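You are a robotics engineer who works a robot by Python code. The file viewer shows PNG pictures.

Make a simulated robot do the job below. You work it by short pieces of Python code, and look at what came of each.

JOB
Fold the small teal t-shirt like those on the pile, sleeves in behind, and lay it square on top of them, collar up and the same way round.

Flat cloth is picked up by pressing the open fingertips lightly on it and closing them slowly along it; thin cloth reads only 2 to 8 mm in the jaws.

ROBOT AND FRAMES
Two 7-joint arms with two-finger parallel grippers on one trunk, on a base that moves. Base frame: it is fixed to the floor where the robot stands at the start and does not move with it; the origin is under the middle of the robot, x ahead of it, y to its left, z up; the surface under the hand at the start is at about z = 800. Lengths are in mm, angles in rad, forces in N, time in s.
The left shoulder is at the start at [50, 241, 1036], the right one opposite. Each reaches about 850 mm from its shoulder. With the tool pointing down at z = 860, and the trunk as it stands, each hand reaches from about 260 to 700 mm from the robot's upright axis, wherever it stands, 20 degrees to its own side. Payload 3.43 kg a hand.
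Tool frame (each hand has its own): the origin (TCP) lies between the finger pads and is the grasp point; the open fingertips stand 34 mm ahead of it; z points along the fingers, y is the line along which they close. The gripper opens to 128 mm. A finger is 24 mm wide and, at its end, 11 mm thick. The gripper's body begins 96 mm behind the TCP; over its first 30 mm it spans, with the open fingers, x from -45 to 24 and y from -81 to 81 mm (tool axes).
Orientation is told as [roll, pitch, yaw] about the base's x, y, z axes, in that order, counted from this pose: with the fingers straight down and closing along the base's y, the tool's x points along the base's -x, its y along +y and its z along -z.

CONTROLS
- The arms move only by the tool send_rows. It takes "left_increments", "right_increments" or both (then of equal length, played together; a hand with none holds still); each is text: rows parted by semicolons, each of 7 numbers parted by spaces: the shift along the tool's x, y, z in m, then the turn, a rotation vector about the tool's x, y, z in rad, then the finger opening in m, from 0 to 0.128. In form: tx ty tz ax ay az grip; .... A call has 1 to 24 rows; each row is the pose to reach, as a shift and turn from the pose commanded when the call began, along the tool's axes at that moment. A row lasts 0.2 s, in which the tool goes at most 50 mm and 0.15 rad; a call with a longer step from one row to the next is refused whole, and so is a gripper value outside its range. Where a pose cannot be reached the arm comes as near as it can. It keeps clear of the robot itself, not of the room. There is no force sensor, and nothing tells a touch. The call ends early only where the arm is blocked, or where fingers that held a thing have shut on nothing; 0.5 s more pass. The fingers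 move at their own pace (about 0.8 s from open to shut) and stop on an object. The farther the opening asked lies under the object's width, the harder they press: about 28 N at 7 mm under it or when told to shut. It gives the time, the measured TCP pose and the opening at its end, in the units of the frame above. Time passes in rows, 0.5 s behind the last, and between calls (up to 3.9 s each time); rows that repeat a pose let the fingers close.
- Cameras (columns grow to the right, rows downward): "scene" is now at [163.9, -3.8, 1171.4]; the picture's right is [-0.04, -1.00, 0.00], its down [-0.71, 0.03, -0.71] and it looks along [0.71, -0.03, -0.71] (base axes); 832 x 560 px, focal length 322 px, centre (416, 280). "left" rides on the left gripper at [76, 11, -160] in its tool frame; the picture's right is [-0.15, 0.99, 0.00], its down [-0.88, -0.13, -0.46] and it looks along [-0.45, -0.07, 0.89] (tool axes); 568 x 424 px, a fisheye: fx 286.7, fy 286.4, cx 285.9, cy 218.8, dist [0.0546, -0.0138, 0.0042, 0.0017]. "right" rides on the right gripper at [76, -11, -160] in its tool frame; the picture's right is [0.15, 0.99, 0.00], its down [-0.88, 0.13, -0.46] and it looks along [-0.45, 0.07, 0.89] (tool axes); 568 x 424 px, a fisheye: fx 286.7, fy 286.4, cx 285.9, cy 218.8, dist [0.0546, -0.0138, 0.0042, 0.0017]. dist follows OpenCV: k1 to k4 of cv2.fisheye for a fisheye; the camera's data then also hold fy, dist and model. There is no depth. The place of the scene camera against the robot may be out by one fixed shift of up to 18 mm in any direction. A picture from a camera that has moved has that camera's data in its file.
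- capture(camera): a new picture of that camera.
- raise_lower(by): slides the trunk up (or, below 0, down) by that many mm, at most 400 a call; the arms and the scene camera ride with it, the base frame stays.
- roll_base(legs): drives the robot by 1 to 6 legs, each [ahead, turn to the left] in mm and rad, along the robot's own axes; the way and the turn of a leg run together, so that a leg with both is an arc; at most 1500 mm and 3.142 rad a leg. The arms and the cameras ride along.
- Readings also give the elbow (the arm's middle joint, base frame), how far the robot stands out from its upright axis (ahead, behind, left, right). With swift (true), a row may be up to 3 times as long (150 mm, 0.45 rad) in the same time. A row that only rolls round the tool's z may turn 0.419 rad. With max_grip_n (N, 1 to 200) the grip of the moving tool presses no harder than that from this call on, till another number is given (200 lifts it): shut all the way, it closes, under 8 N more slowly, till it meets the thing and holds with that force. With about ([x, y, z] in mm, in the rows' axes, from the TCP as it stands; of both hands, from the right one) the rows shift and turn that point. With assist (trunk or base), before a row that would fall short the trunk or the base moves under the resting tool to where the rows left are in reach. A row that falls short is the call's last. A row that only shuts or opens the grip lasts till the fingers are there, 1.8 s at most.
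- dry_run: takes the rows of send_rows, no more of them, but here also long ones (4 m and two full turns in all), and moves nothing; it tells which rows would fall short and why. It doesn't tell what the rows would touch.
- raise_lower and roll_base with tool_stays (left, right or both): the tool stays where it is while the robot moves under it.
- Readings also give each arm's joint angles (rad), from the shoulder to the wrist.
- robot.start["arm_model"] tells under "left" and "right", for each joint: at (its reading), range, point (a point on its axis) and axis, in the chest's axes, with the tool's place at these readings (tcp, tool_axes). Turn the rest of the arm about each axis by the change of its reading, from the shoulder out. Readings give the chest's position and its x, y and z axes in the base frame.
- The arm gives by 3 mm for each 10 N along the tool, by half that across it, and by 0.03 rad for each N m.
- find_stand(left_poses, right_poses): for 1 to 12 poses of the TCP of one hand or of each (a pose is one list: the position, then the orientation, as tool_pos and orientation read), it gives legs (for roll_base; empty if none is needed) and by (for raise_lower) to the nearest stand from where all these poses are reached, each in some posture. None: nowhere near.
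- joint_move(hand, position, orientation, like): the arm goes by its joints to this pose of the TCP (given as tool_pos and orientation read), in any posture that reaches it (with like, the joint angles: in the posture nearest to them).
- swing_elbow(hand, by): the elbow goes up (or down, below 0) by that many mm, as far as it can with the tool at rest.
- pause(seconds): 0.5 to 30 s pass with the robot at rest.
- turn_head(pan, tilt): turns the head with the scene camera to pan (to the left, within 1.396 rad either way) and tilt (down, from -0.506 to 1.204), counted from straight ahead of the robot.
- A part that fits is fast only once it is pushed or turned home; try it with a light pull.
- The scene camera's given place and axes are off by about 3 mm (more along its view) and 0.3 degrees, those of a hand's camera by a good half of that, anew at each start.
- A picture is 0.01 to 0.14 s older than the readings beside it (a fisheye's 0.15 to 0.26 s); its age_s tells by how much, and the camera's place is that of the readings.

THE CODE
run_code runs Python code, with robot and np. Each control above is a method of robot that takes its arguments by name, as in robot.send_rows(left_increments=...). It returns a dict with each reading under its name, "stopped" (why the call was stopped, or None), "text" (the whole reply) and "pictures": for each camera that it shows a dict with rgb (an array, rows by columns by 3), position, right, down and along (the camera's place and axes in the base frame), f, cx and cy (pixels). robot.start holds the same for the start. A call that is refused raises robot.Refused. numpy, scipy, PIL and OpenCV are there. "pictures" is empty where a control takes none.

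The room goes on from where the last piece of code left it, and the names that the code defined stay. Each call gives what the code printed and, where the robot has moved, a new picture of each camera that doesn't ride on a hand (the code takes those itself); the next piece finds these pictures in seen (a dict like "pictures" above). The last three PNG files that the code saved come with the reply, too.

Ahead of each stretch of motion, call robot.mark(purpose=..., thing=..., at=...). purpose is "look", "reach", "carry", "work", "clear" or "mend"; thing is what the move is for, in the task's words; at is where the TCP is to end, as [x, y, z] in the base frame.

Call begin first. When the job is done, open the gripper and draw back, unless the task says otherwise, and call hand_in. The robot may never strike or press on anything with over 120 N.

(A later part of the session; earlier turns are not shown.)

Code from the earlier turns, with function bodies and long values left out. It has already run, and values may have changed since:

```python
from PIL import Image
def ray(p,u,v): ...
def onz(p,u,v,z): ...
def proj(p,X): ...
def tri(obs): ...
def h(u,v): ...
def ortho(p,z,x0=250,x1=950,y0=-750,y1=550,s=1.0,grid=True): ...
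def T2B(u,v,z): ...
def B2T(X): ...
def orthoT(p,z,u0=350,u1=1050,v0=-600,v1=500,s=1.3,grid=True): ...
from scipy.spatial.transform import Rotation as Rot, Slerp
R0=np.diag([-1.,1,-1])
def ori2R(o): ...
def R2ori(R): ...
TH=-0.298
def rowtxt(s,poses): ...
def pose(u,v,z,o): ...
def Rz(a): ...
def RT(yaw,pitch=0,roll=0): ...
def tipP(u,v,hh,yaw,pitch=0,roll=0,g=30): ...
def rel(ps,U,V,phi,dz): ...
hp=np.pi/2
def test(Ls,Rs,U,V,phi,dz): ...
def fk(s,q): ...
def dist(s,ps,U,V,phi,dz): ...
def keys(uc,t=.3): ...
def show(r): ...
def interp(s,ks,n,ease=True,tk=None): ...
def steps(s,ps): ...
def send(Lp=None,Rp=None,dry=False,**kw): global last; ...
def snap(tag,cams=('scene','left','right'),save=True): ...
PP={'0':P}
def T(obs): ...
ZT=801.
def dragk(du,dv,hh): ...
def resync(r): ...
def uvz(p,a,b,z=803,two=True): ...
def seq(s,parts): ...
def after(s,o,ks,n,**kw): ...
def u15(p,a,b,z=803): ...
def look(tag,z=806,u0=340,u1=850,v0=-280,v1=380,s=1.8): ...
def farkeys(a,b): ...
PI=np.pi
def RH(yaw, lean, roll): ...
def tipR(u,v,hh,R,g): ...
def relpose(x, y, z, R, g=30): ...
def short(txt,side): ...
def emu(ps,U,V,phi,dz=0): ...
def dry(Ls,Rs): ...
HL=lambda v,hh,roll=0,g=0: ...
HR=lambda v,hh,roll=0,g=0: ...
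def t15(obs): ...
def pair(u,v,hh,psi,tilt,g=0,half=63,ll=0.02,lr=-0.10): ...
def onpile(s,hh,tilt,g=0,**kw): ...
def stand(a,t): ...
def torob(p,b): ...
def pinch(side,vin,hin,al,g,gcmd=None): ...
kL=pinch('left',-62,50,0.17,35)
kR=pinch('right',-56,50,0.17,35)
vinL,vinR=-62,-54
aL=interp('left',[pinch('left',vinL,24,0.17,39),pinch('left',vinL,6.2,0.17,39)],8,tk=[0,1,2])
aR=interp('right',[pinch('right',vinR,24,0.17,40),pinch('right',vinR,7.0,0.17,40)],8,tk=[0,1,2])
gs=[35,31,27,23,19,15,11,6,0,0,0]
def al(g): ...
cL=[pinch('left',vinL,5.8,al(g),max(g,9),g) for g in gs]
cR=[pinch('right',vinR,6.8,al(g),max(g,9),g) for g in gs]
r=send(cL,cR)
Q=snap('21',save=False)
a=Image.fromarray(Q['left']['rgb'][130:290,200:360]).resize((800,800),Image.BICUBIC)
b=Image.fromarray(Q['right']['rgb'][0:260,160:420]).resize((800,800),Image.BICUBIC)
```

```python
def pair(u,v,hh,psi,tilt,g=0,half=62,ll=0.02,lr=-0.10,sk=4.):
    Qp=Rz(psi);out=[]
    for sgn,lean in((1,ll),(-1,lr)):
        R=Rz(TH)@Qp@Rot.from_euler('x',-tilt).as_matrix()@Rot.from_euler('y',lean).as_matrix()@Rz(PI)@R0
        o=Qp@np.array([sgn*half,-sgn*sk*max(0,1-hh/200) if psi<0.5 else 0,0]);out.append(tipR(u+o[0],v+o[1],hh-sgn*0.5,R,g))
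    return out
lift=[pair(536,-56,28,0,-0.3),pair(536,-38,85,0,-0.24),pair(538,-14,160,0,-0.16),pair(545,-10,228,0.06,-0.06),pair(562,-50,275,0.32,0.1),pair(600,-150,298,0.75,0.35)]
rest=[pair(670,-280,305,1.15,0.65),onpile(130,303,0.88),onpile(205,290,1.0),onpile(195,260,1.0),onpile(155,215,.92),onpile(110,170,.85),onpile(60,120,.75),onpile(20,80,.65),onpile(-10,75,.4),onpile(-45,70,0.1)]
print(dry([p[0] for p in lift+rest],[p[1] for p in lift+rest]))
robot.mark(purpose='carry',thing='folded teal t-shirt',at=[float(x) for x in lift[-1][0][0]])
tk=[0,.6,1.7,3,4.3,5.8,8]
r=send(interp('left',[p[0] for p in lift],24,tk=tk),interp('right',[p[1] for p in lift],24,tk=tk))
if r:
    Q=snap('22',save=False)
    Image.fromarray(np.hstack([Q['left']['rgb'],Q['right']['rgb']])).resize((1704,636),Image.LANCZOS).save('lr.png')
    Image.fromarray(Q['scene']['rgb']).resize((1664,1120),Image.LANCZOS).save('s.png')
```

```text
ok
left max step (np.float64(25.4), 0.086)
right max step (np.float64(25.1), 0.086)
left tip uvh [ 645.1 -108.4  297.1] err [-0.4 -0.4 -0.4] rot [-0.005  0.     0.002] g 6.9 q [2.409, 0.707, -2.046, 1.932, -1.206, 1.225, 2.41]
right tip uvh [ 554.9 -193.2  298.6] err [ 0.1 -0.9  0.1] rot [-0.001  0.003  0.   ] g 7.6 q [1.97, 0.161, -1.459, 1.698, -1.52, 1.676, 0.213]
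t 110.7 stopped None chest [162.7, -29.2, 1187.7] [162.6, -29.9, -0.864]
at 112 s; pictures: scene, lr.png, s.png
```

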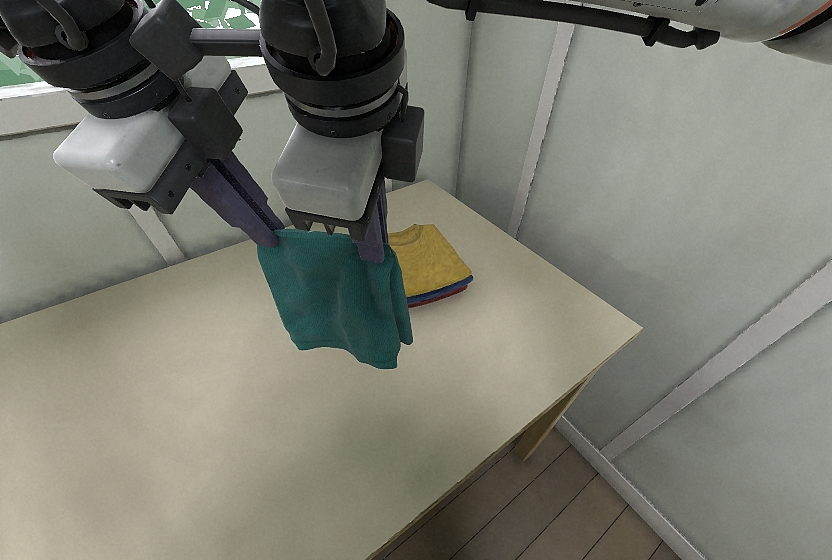

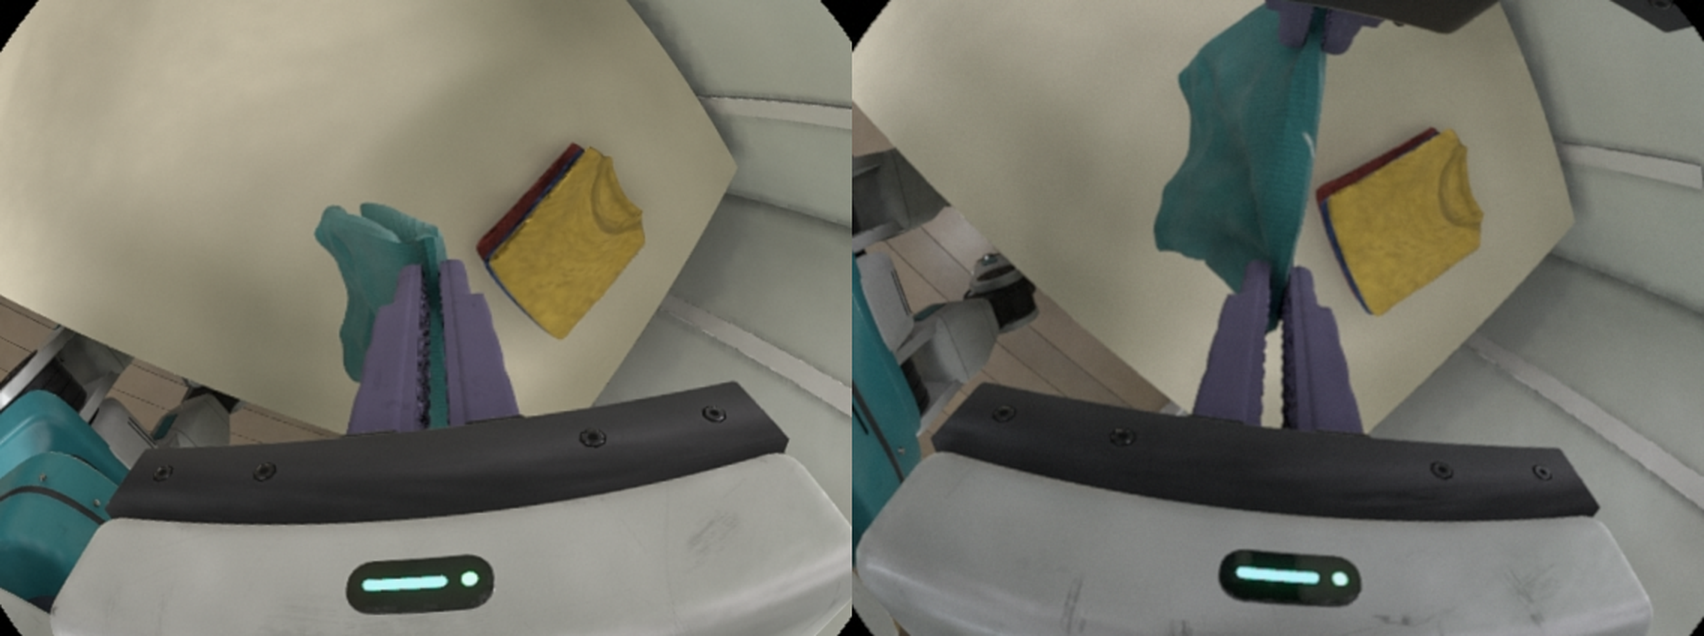

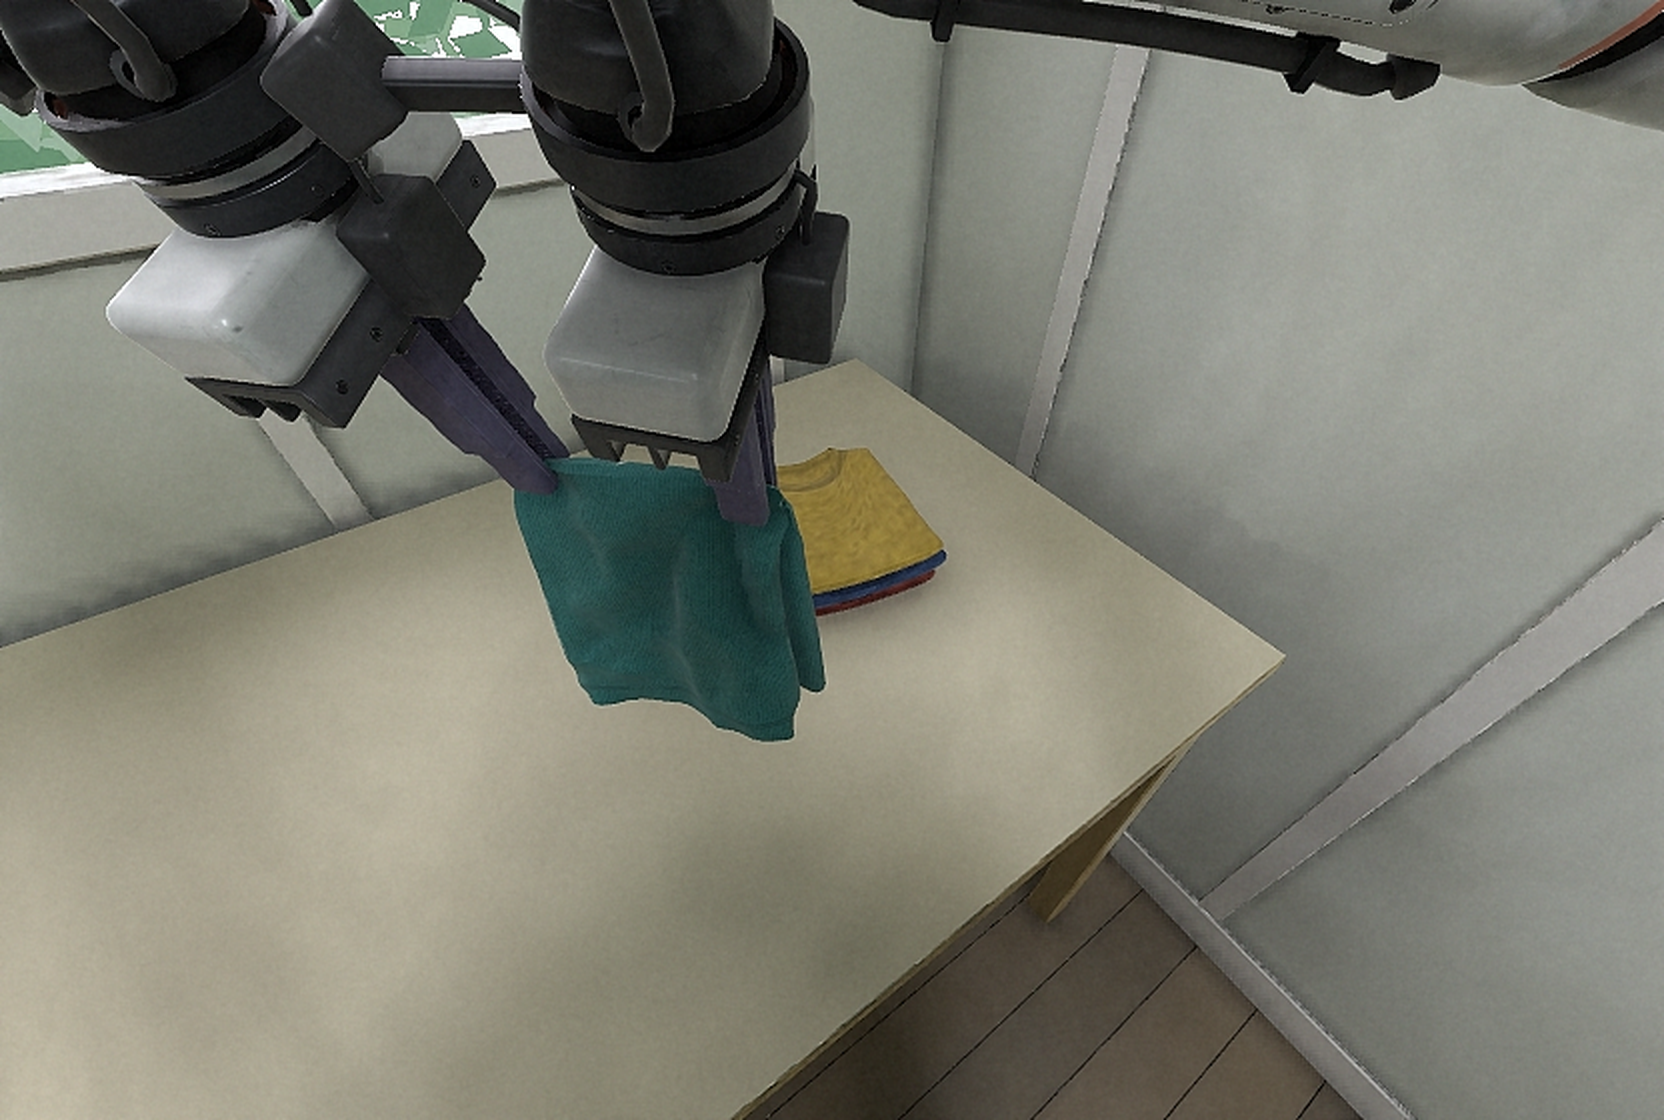

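```python
Lq,Rq,Sq=Q['left'],Q['right'],Q['scene']
def c15(p,a,b): return (p,(a+.5)/1.5-.5,(b+.5)/1.5-.5)
print('hem L',T([(Sq,*h(596,703)),c15(Lq,317,235),c15(Rq,1179-852,78)]))
print('hem R',T([(Sq,*h(792,738)),c15(Rq,1158-852,247)]))
print('neckR',T([(Sq,*h(830,448)),c15(Lq,642,213),c15(Rq,1482-852,213)]))
print('farR',T([(Sq,*h(868,448)),c15(Lq,645,241),c15(Rq,1479-852,245)]))
print('nearR',T([(Sq,*h(944,547)),c15(Lq,561,338),c15(Rq,1379-852,315)]))
print('nearL',T([c15(Lq,486,262),c15(Rq,1329-852,203),c15(PP['16']['left'],486,97)]))
print('neckL',T([c15(Lq,611,158),c15(Rq,1466-852,146),(PP['21']['scene'],375,234)]))
Image.fromarray(np.hstack([orthoT(p,857,u0=600,u1=900,v0=-510,v1=-240,s=2) for p in (Lq,Rq,PP['21']['scene'])])).save('o.png')
a=Image.fromarray(Lq['rgb'][110:290,180:330]).resize((750,900),Image.BICUBIC);b=Image.fromarray(Rq['rgb'][0:225,170:350]).resize((720,900),Image.BICUBIC)
Image.fromarray(np.hstack([np.array(a),np.array(b)])).save('z.png')
```

```text
hem L (array([616.7, -80.9, 911. ]), [6.2, 4.1, 2.2])
hem R (array([ 508.6, -178.8,  912.3]), [0.2, 0.2])
neckR (array([ 854.6, -447.9,  853.8]), [2.8, 5.7, 2.9])
farR (array([ 830.7, -489.3,  849.8]), [1.7, 4.6, 2.9])
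nearR (array([ 644.9, -453.5,  846.5]), [3.8, 4.0, 0.6])
nearL (array([ 676.2, -288.8,  840.1]), [0.3, 0.1, 0.3])
neckL (array([ 874.5, -347.9,  854.4]), [6.4, 1.3, 5.2])
at 112 s; pictures: o.png, z.png
```

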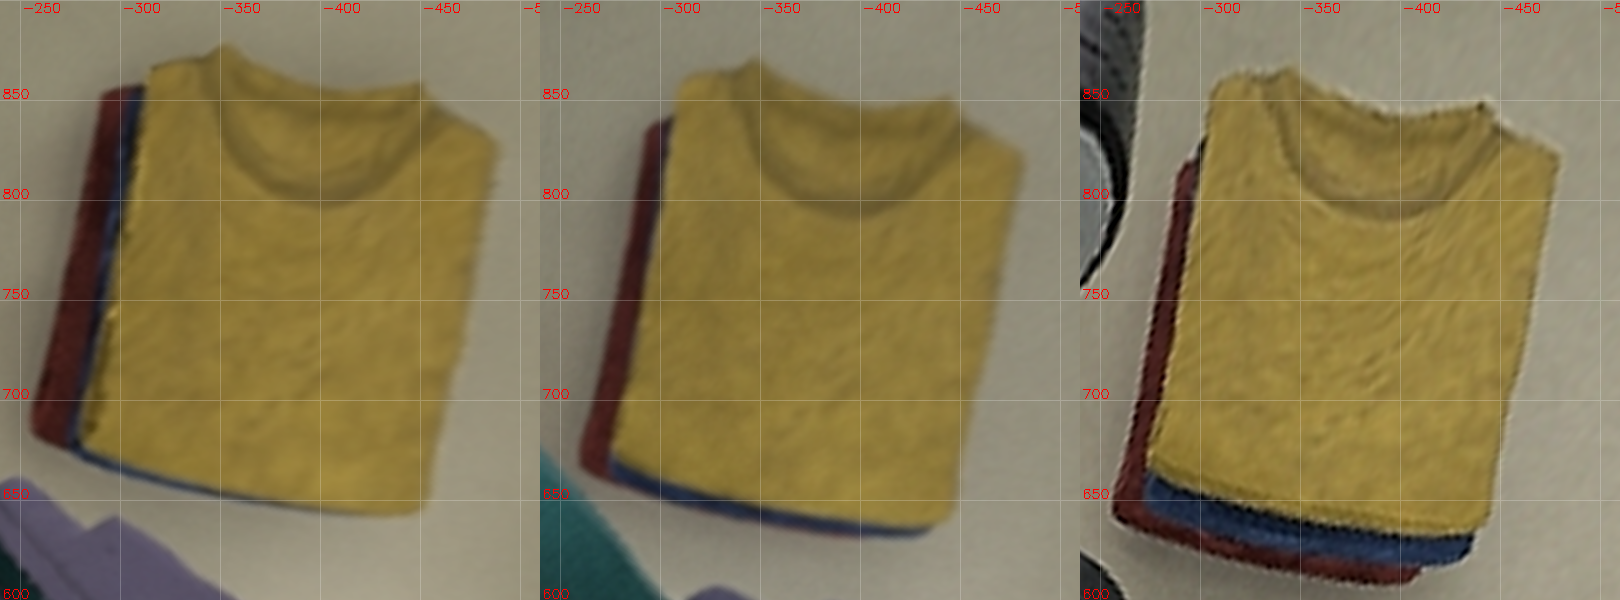

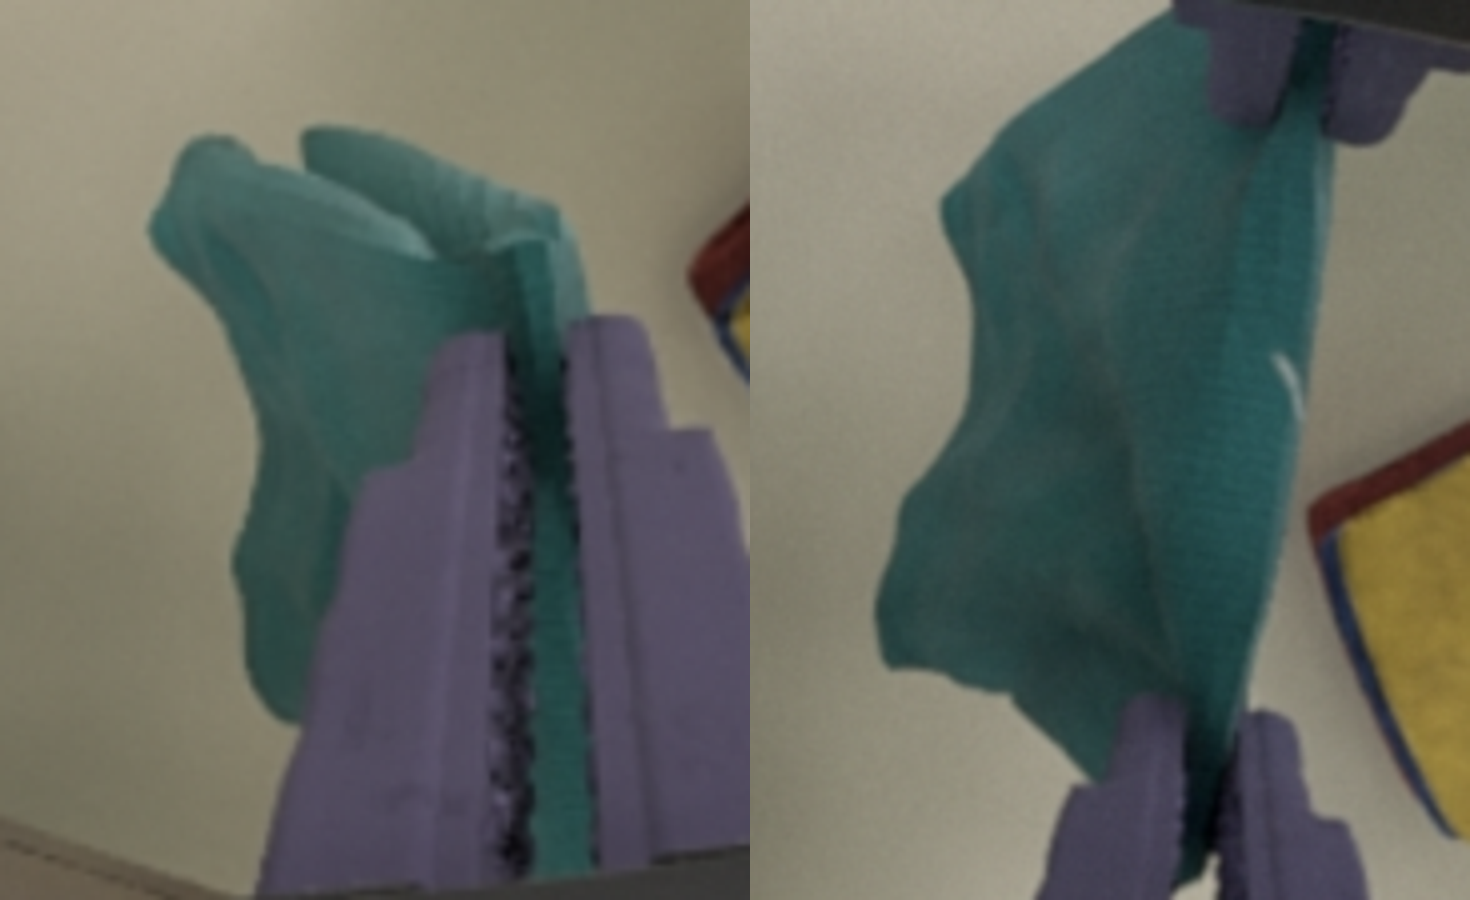

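```python
PA=-0.18;PSI=hp+PA;a_=np.array([np.cos(PA),np.sin(PA)]);b_=np.array([-np.sin(PA),np.cos(PA)]);N0=np.array([654,-368.])
def onpile(s,hh,tilt,g=0,w=0,**kw):
    c=N0+a_*s+b_*w;return pair(c[0],c[1],hh,PSI,tilt,g,**kw)
for tl in (1.0,1.2,1.4,1.55):
  for hh in (275,230):
    ss=list(range(170,320,10))
    ks=[pair(670,-280,300,1.15,0.7),onpile(130,290,tl*.85)]+[onpile(s,hh,tl) for s in ss]
    t=dry([p[0] for p in ks],[p[1] for p in ks])
    f=lambda x:(None if not x[0] else (ss[x[0][0]-3] if x[0][0]>=3 else 'early'),x[1][7:])
    print(tl,hh,t if t=='ok' else (f(t[1]),f(t[3])))
Q=snap('23',save=False);Lq,Rq,Sq=Q['left'],Q['right'],Q['scene']
Image.fromarray(np.hstack([Q['left']['rgb'],Q['right']['rgb']])).resize((1704,636),Image.LANCZOS).save('lr.png')
```

```text
1.0 275 ((250, ' the arm is stretched'), (230, 'the arm is stretched'))
1.0 230 ((250, ' the arm is stretched'), (230, 'the arm is stretched'))
1.2 275 ((170, 'joint 5, 7 at its end (1 is at the shoulder)'), (260, ' the arm is stretched'))
1.2 230 ((170, 'joint 5, 7 at its end (1 is at the shoulder)'), (250, ' the arm is stretched'))
1.4 275 (('early', 'joint 5, 7 at its end (1 is at the shoulder)'), (270, ' the arm is stretched'))
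1.4 230 (('early', 'joint 5, 7 at its end (1 is at the shoulder)'), (260, ' the arm is stretched'))
1.55 275 (('early', 'joint 5, 7 at its end (1 is at the shoulder)'), (270, ' the arm is stretched'))
1.55 230 (('early', 'joint 5, 7 at its end (1 is at the shoulder)'), (260, ' the arm is stretched'))
at 112 s; pictures: scene, lr.png
```

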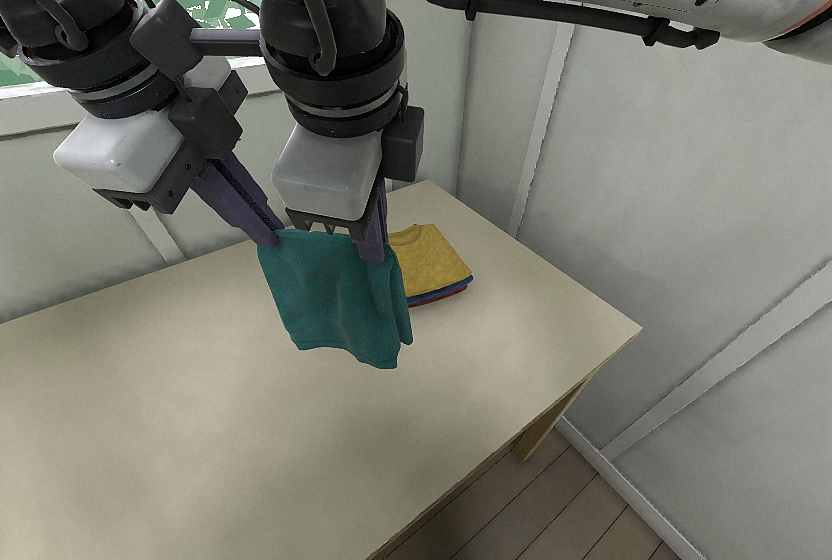

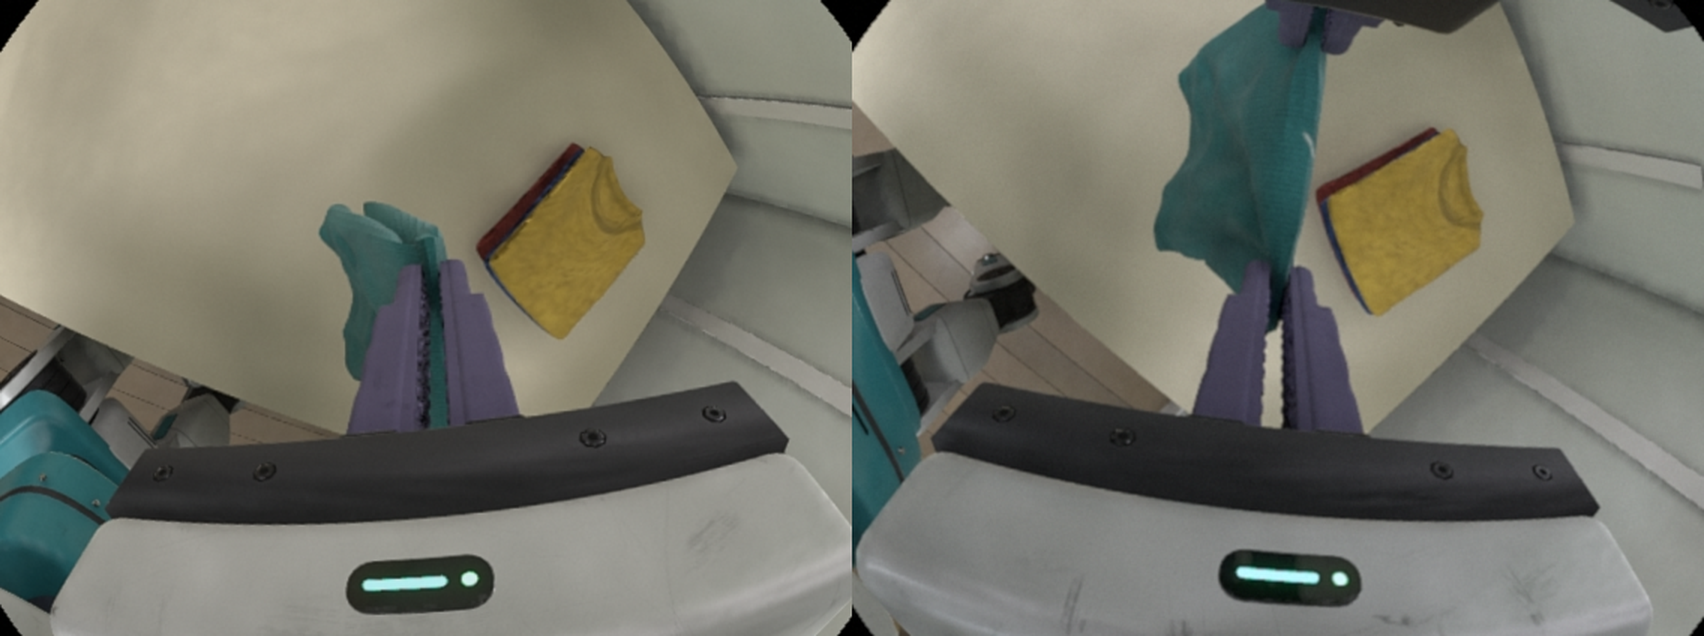

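```python
def onp2(s,hh,tL,tR,g=0,w=0): return [onpile(s,hh,tL,g,w)[0],onpile(s,hh,tR,g,w)[1]]
for smax,tL,tR in ((235,1.0,1.15),(245,1.08,1.22),(250,1.12,1.28),(255,1.15,1.35),(260,1.2,1.4)):
    ks=[pair(670,-280,300,1.15,0.6),onp2(130,295,.8,.85),onp2(200,285,tL-.12,tR-.15),onp2(smax,270,tL,tR),onp2(smax-3,245,tL,tR),onp2(smax-30,225,tL-.08,tR-.12),onp2(170,205,.88,.95),onp2(120,165,.8,.82),onp2(60,110,.7,.7),onp2(20,75,.62,.62),onp2(-10,72,.4,.4),onp2(-45,70,.1,.1)]
    print(smax,dry([p[0] for p in ks],[p[1] for p in ks]))
```

```text
235 ok
245 ok
250 ok
255 ok
260 ok
at 112 s; pictures: scene
```

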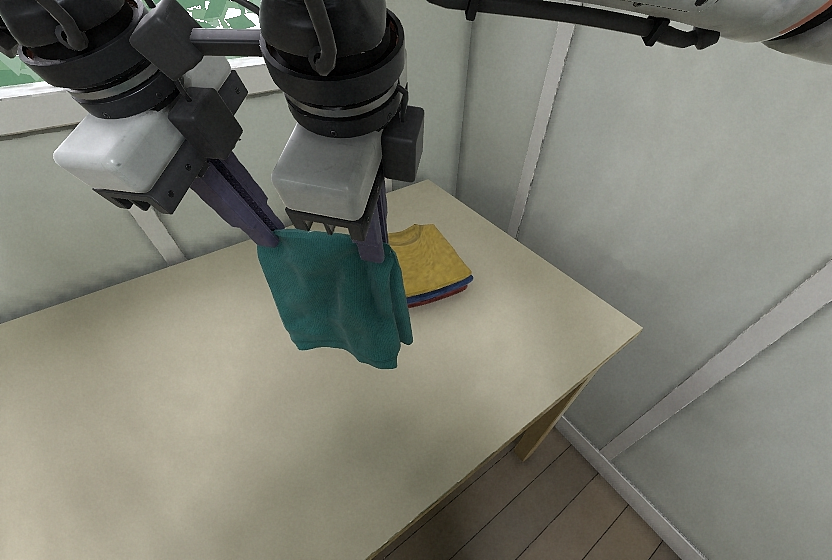

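```python
ks=[pair(672,-282,300,1.17,0.6),onp2(130,296,.82,.87),onp2(200,285,1.0,1.1),onp2(250,258,1.12,1.27)]
tk=[0,3.2,6,7.6,9]
robot.mark(purpose='carry',thing='folded teal t-shirt',at=[float(x) for x in ks[-1][0][0]])
r=send(interp('left',[p[0] for p in ks],24,tk=tk),interp('right',[p[1] for p in ks],24,tk=tk))
if r:
    Q=snap('24',save=False);Lq,Rq,Sq=Q['left'],Q['right'],Q['scene']
    Image.fromarray(np.hstack([Q['left']['rgb'],Q['right']['rgb']])).resize((1704,636),Image.LANCZOS).save('lr.png')
    Image.fromarray(Sq['rgb'][60:330,280:550]).resize((1080,1080),Image.BICUBIC).save('s.png')
```

```text
left max step (np.float64(26.9), 0.069)
right max step (np.float64(31.3), 0.069)
left tip uvh [ 910.7 -351.3  257. ] err [-0.3  0.6 -0.5] rot [-0.001 -0.002 -0.001] g 6.4 q [1.604, -0.194, -1.789, 0.461, -2.442, 1.03, 2.953]
right tip uvh [ 888.9 -473.8  258.1] err [-0.  -0.1 -0.5] rot [-0.003 -0.004  0.002] g 7.4 q [1.414, 0.026, -1.161, 0.382, -1.513, 0.337, -2.058]
t 118.5 stopped None chest [162.8, -29.1, 1186.6] [162.6, -29.9, -0.864]
at 121 s; pictures: scene, lr.png, s.png
```

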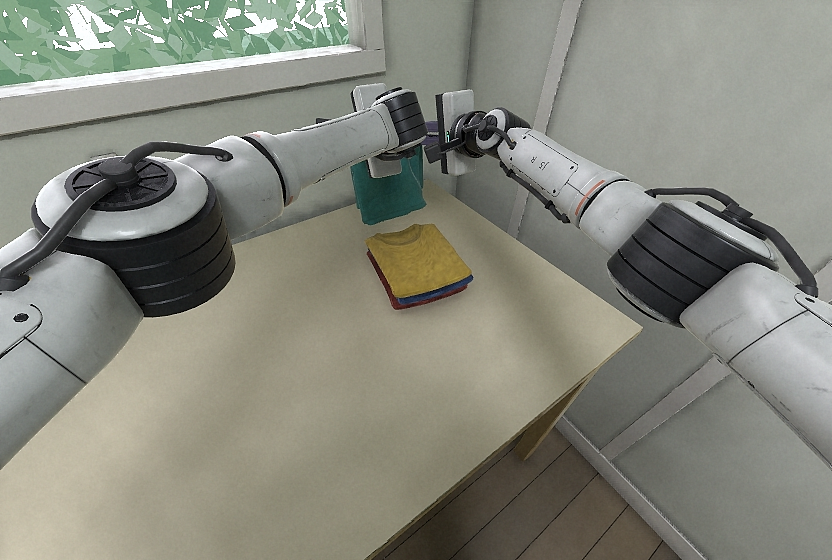

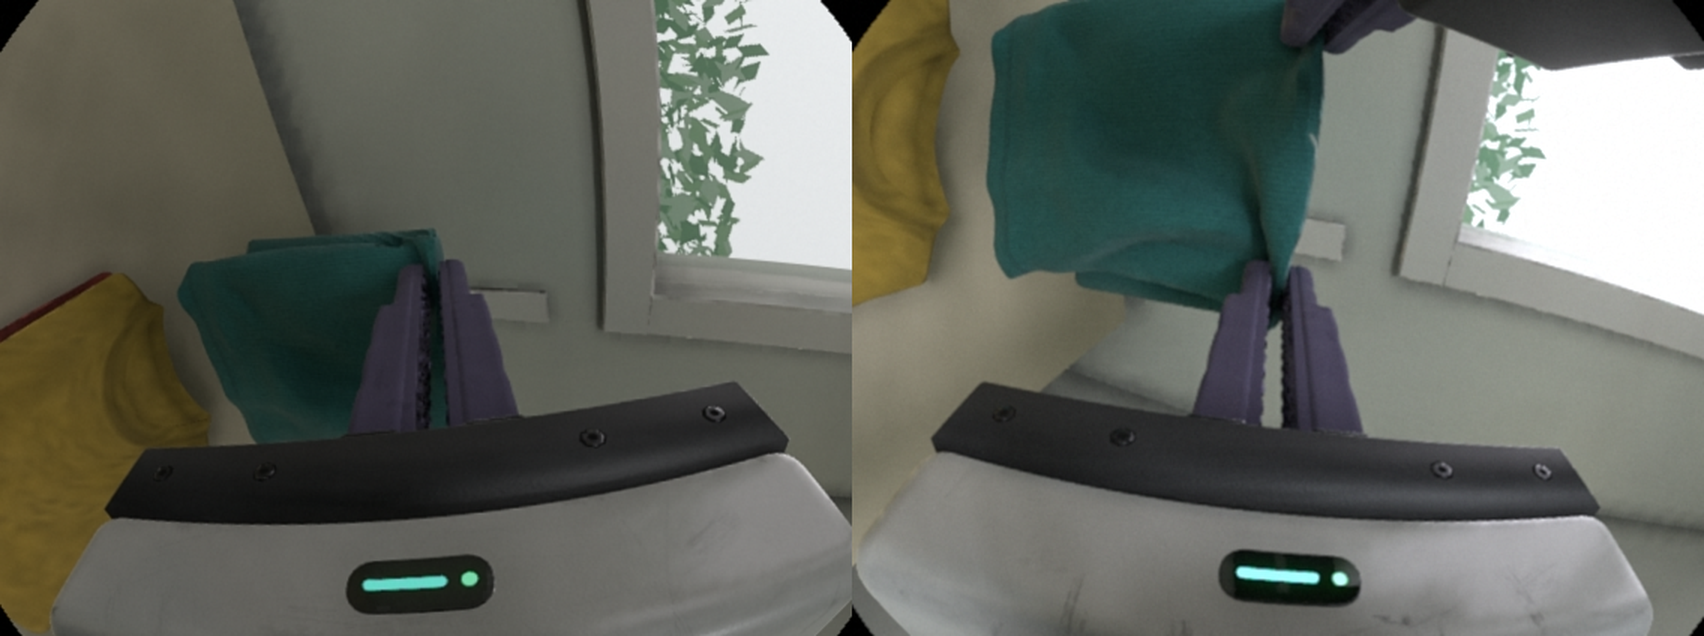

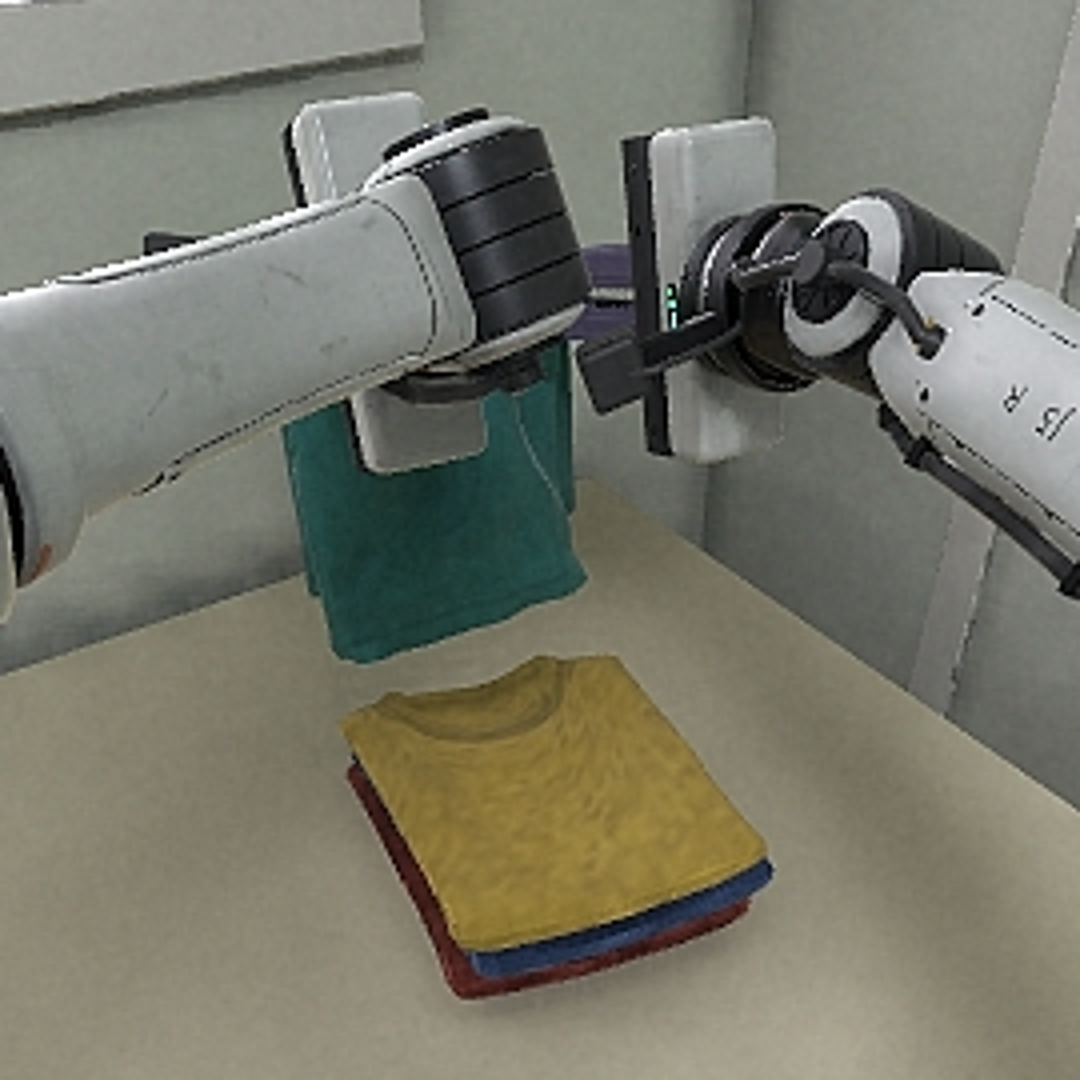

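```python
def PS(obs):
    X,e=tri(obs);t=B2T(X);d=t[:2]-N0;return np.array([d@a_,d@b_,t[2]-ZT]).round(0),e
def s4(a,b): return (Sq,280+(a+.5)/4-.5,60+(b+.5)/4-.5)
print('hemL',PS([s4(345,660),c15(Lq,180,285),c15(Rq,993-852,42)]))
print('hemR',PS([s4(587,580),c15(Rq,1008-852,276)]))
print('shL',PS([s4(310,594),c15(Lq,249,241)]))
print('shR',PS([s4(575,508),c15(Rq,1078-852,284)]))
print('pile neckL',PS([s4(388,692),c15(Lq,162,307),c15(Rq,958-852,50)]))
print('pile neckR',PS([s4(543,657),c15(Lq,209,413),c15(Rq,948-852,215)]))
print('pile farL',PS([s4(342,722),c15(Lq,116,274)]))
print('pile farR',PS([s4(615,657),c15(Rq,926-852,287)]))
```

```text
hemL (array([239.,  66.,  57.]), [9.7, 4.5, 5.5])
hemR (array([244., -90.,  73.]), [0.9, 0.9])
shL (array([298.,  76.,  75.]), [2.5, 2.5])
shR (array([ 288., -101.,   99.]), [0.8, 0.8])
pile neckL (array([219.,  54.,  46.]), [2.2, 2.9, 1.7])
pile neckR (array([221., -49.,  41.]), [1.6, 1.9, 1.8])
pile farL (array([195.,  92.,  52.]), [1.2, 1.2])
pile farR (array([196., -89.,  44.]), [2.4, 2.4])
at 121 s; pictures: none, as the robot has not moved
```

```python
W=4
ks=[onp2(245,234,1.11,1.25,w=W),onp2(220,224,1.03,1.12,w=W),onp2(188,216,.94,1.0,w=W),onp2(153,205,.87,.9,w=W),onp2(115,180,.8,.82,w=W),onp2(80,144,.74,.74,w=W),onp2(52,108,.68,.68,w=W),onp2(33,82,.64,.64,w=W)]
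tk=[0,.8,1.6,2.5,3.4,4.5,5.7,6.9,7.9]
robot.mark(purpose='carry',thing='folded teal t-shirt onto the pile',at=[float(x) for x in ks[-1][0][0]])
r=send(interp('left',[p[0] for p in ks],24,tk=tk),interp('right',[p[1] for p in ks],24,tk=tk))
def lookP(tag,z=870):
    Q=snap(tag,save=False)
    Image.fromarray(np.hstack([Q['left']['rgb'],Q['right']['rgb']])).resize((1704,636),Image.LANCZOS).save('lr.png')
    Image.fromarray(Q['scene']['rgb'][170:350,320:520]).resize((1000,900),Image.BICUBIC).save('s.png')
    Image.fromarray(np.hstack([orthoT(Q[c],z,u0=600,u1=910,v0=-515,v1=-235,s=2) for c in ('left','right','scene')])).save('o.png')
    return Q
if r: Q=lookP('25')
```

```text
left max step (np.float64(16.8), 0.038)
right max step (np.float64(16.7), 0.054)
left tip uvh [ 698.1 -309.1   81.7] err [-0.4  0.   0. ] rot [-0.003 -0.005 -0.002] g 6.2 q [1.145, -0.024, -1.246, 1.225, -2.735, 1.635, 3.016]
right tip uvh [ 676.1 -431.4   82.7] err [-0.2 -0.4  0.2] rot [ 0.    -0.004 -0.001] g 7.4 q [1.424, 0.585, -1.627, 1.388, -1.89, 0.794, -1.066]
t 126.8 stopped None chest [162.7, -29.1, 1187.9] [162.6, -29.9, -0.864]
at 129 s; pictures: scene, lr.png, s.png, o.png
```

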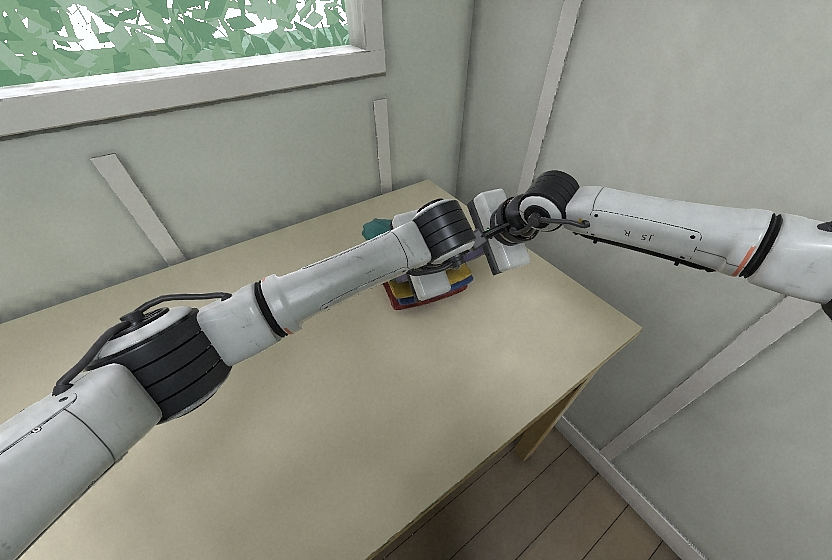

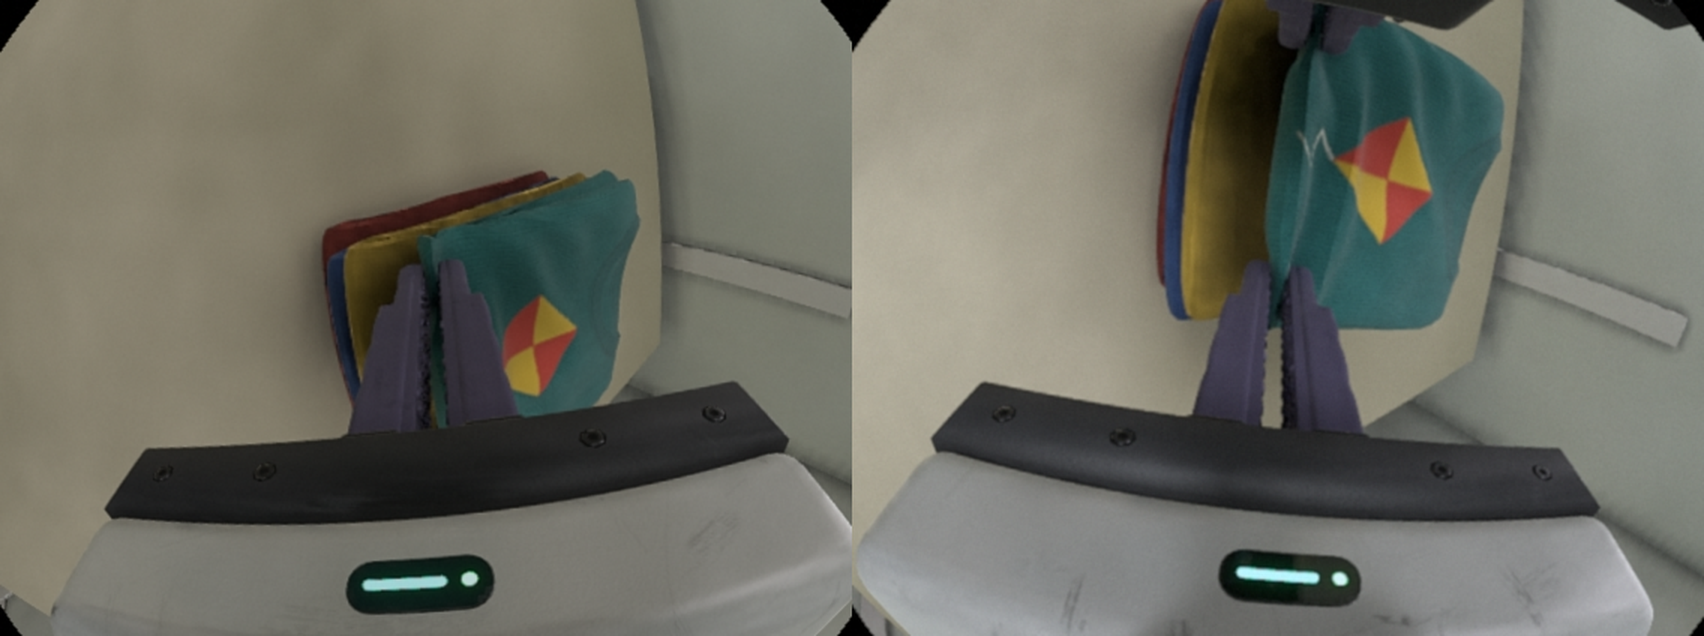

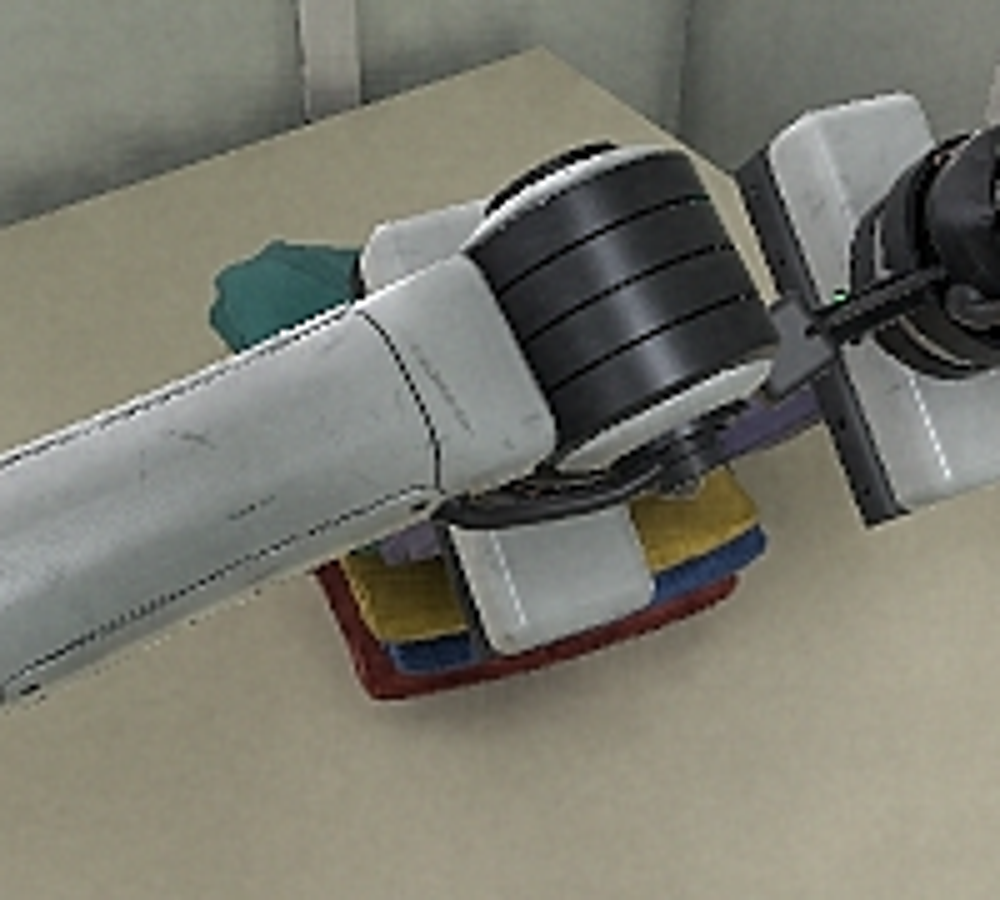

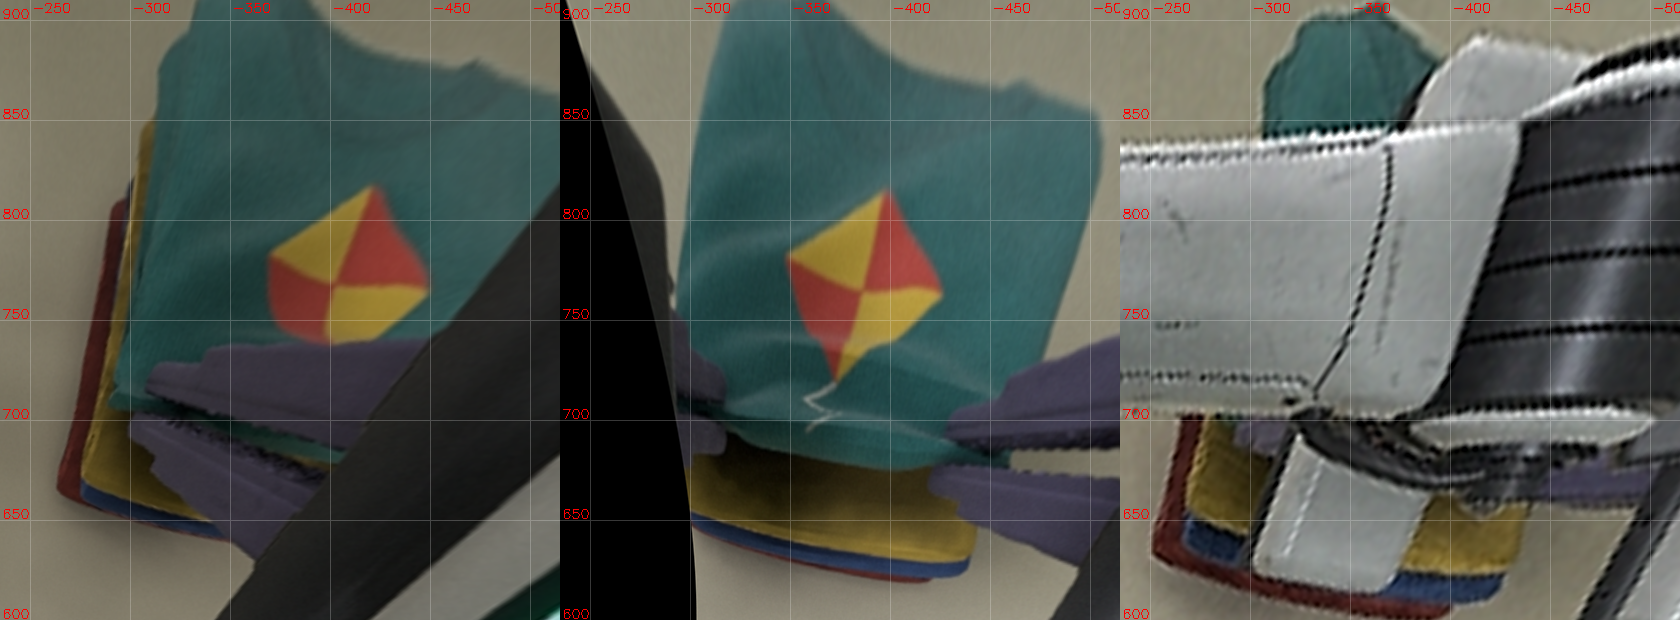

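```python
Q=snap('26',save=False);Lq,Rq,Sq=Q['left'],Q['right'],Q['scene']
show(robot.capture(camera='scene')) if False else None
print('kite top',PS([c15(Lq,577,329),c15(Rq,1432-852,192)]))
print('kite mid',PS([c15(Lq,533,344),c15(Rq,1386-852,177)]))
print('kite left',PS([c15(Lq,541,295),c15(Rq,1408-852,117)]))
print('kite right',PS([c15(Lq,537,396),c15(Rq,1382-852,244)]))
print('neck R',PS([c15(Lq,619,334),c15(Rq,1459-852,268)]))
print('neck L',PS([c15(Lq,639,219),c15(Rq,1501-852,150),(Sq,320+275/5,170+242/5)]))
print('sh L',PS([c15(Lq,632,182),c15(Rq,1501-852,96)]))
a=Image.fromarray(Lq['rgb'][100:290,200:450]).resize((1000,760),Image.BICUBIC);b=Image.fromarray(Rq['rgb'][0:240,190:450]).resize((823,760),Image.BICUBIC)
Image.fromarray(np.hstack([np.array(a),np.array(b)])).save('z.png')
```

```text
kite top (array([135.,  -0.,  91.]), [2.9, 2.9])
kite mid (array([98.,  3., 83.]), [3.1, 3.1])
kite left (array([100.,  38.,  89.]), [3.1, 3.1])
kite right (array([ 96., -34.,  89.]), [1.7, 1.7])
neck R (array([231., -56.,  71.]), [2.4, 2.4])
neck L (array([242.,  49.,  77.]), [4.0, 1.5, 4.1])
sh L (array([215.,  84.,  86.]), [3.4, 3.4])
at 130 s; pictures: z.png
```

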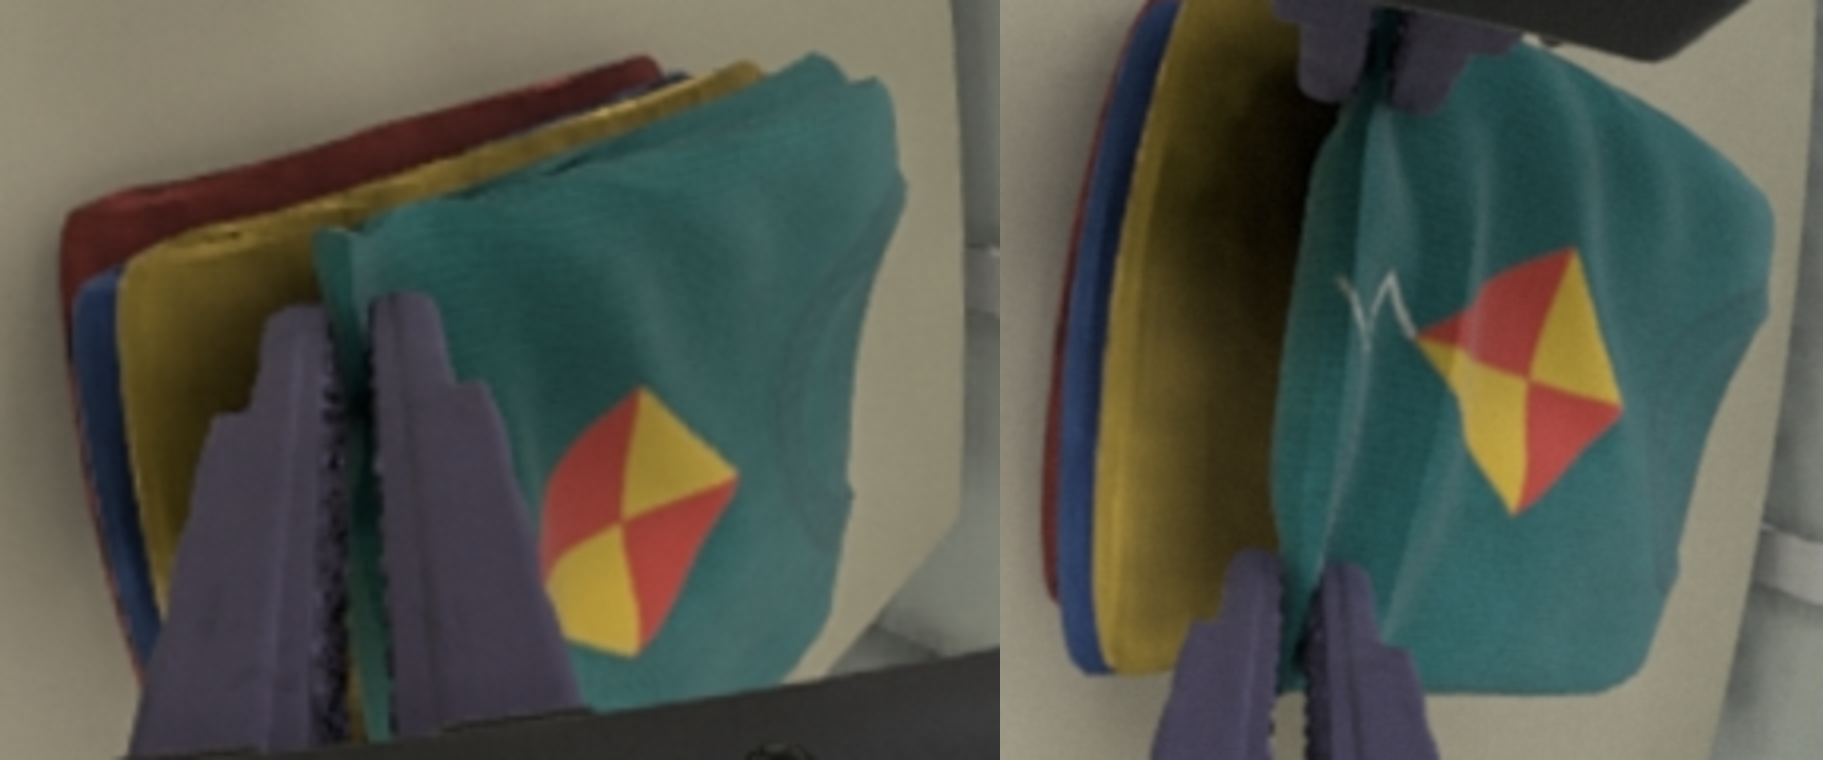

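```python
W=5
ks=[onp2(24,72,.62,.62,w=W),onp2(18,65,.6,.6,w=W)]
pL=interp('left',[p[0] for p in ks],5);pR=interp('right',[p[1] for p in ks],5)
o=[onp2(20,66,.6,.6,16,W),onp2(22,68,.59,.59,25,W),onp2(21,68,.57,.57,25,W)]
sw=[onp2(4,67,.42,.42,25,W),onp2(-16,66,.28,.28,25,W),onp2(-38,68,.2,.2,25,W),onp2(-60,105,.2,.2,34,W),onp2(-70,160,.25,.25,45,W)]
tks=[0,1,2,3,4.2,5.5]
Lp=after('left',pL+[p[0] for p in o],[p[0] for p in sw],16,tk=tks)
Rp=after('right',pR+[p[1] for p in o],[p[1] for p in sw],16,tk=tks)
print(dry(Lp,Rp))
robot.mark(purpose='carry',thing='folded teal t-shirt onto the pile',at=[float(x) for x in pL[-1][0]])
r=send(Lp[:5],Rp[:5])
if r:
    robot.mark(purpose='clear',thing='folded teal t-shirt: let go on the pile',at=[float(x) for x in Lp[-1][0]])
    r=send(Lp[5:],Rp[5:])
    if r: Q=lookP('27',z=875)
```

```text
ok
left max step (np.float64(5.5), 0.011)
right max step (np.float64(5.5), 0.011)
left tip uvh [ 685.6 -305.7   68.9] err [ 1.3 -0.6  4. ] rot [-0.008 -0.014 -0.003] g 7.8 q [1.105, -0.03, -1.223, 1.241, -2.749, 1.648, 3.011]
right tip uvh [ 663.1 -427.6   70.3] err [ 1.  -0.6  4.5] rot [-0.008 -0.016 -0.   ] g 8.3 q [1.412, 0.602, -1.637, 1.417, -1.897, 0.805, -1.051]
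t 131.3 stopped None chest [162.3, -28.3, 1187.1] [162.6, -29.9, -0.864]
left max step (np.float64(17.6), 0.057)
right max step (np.float64(17.6), 0.057)
left tip uvh [ 597.2 -289.   159.4] err [ 0.3  0.4 -0.1] rot [ 0.    -0.     0.001] g 46.0 q [1.236, -0.103, -0.974, 1.295, -2.393, 1.995, 2.995]
right tip uvh [ 574.4 -411.5  161. ] err [-0.5  0.2  0.5] rot [ 0.001 -0.     0.001] g 45.5 q [1.639, 0.628, -1.562, 1.471, -1.541, 1.356, -1.121]
t 135.8 stopped None chest [162.7, -29.1, 1187.0] [162.6, -29.9, -0.864]
at 136 s; pictures: scene, lr.png, s.png, o.png
```

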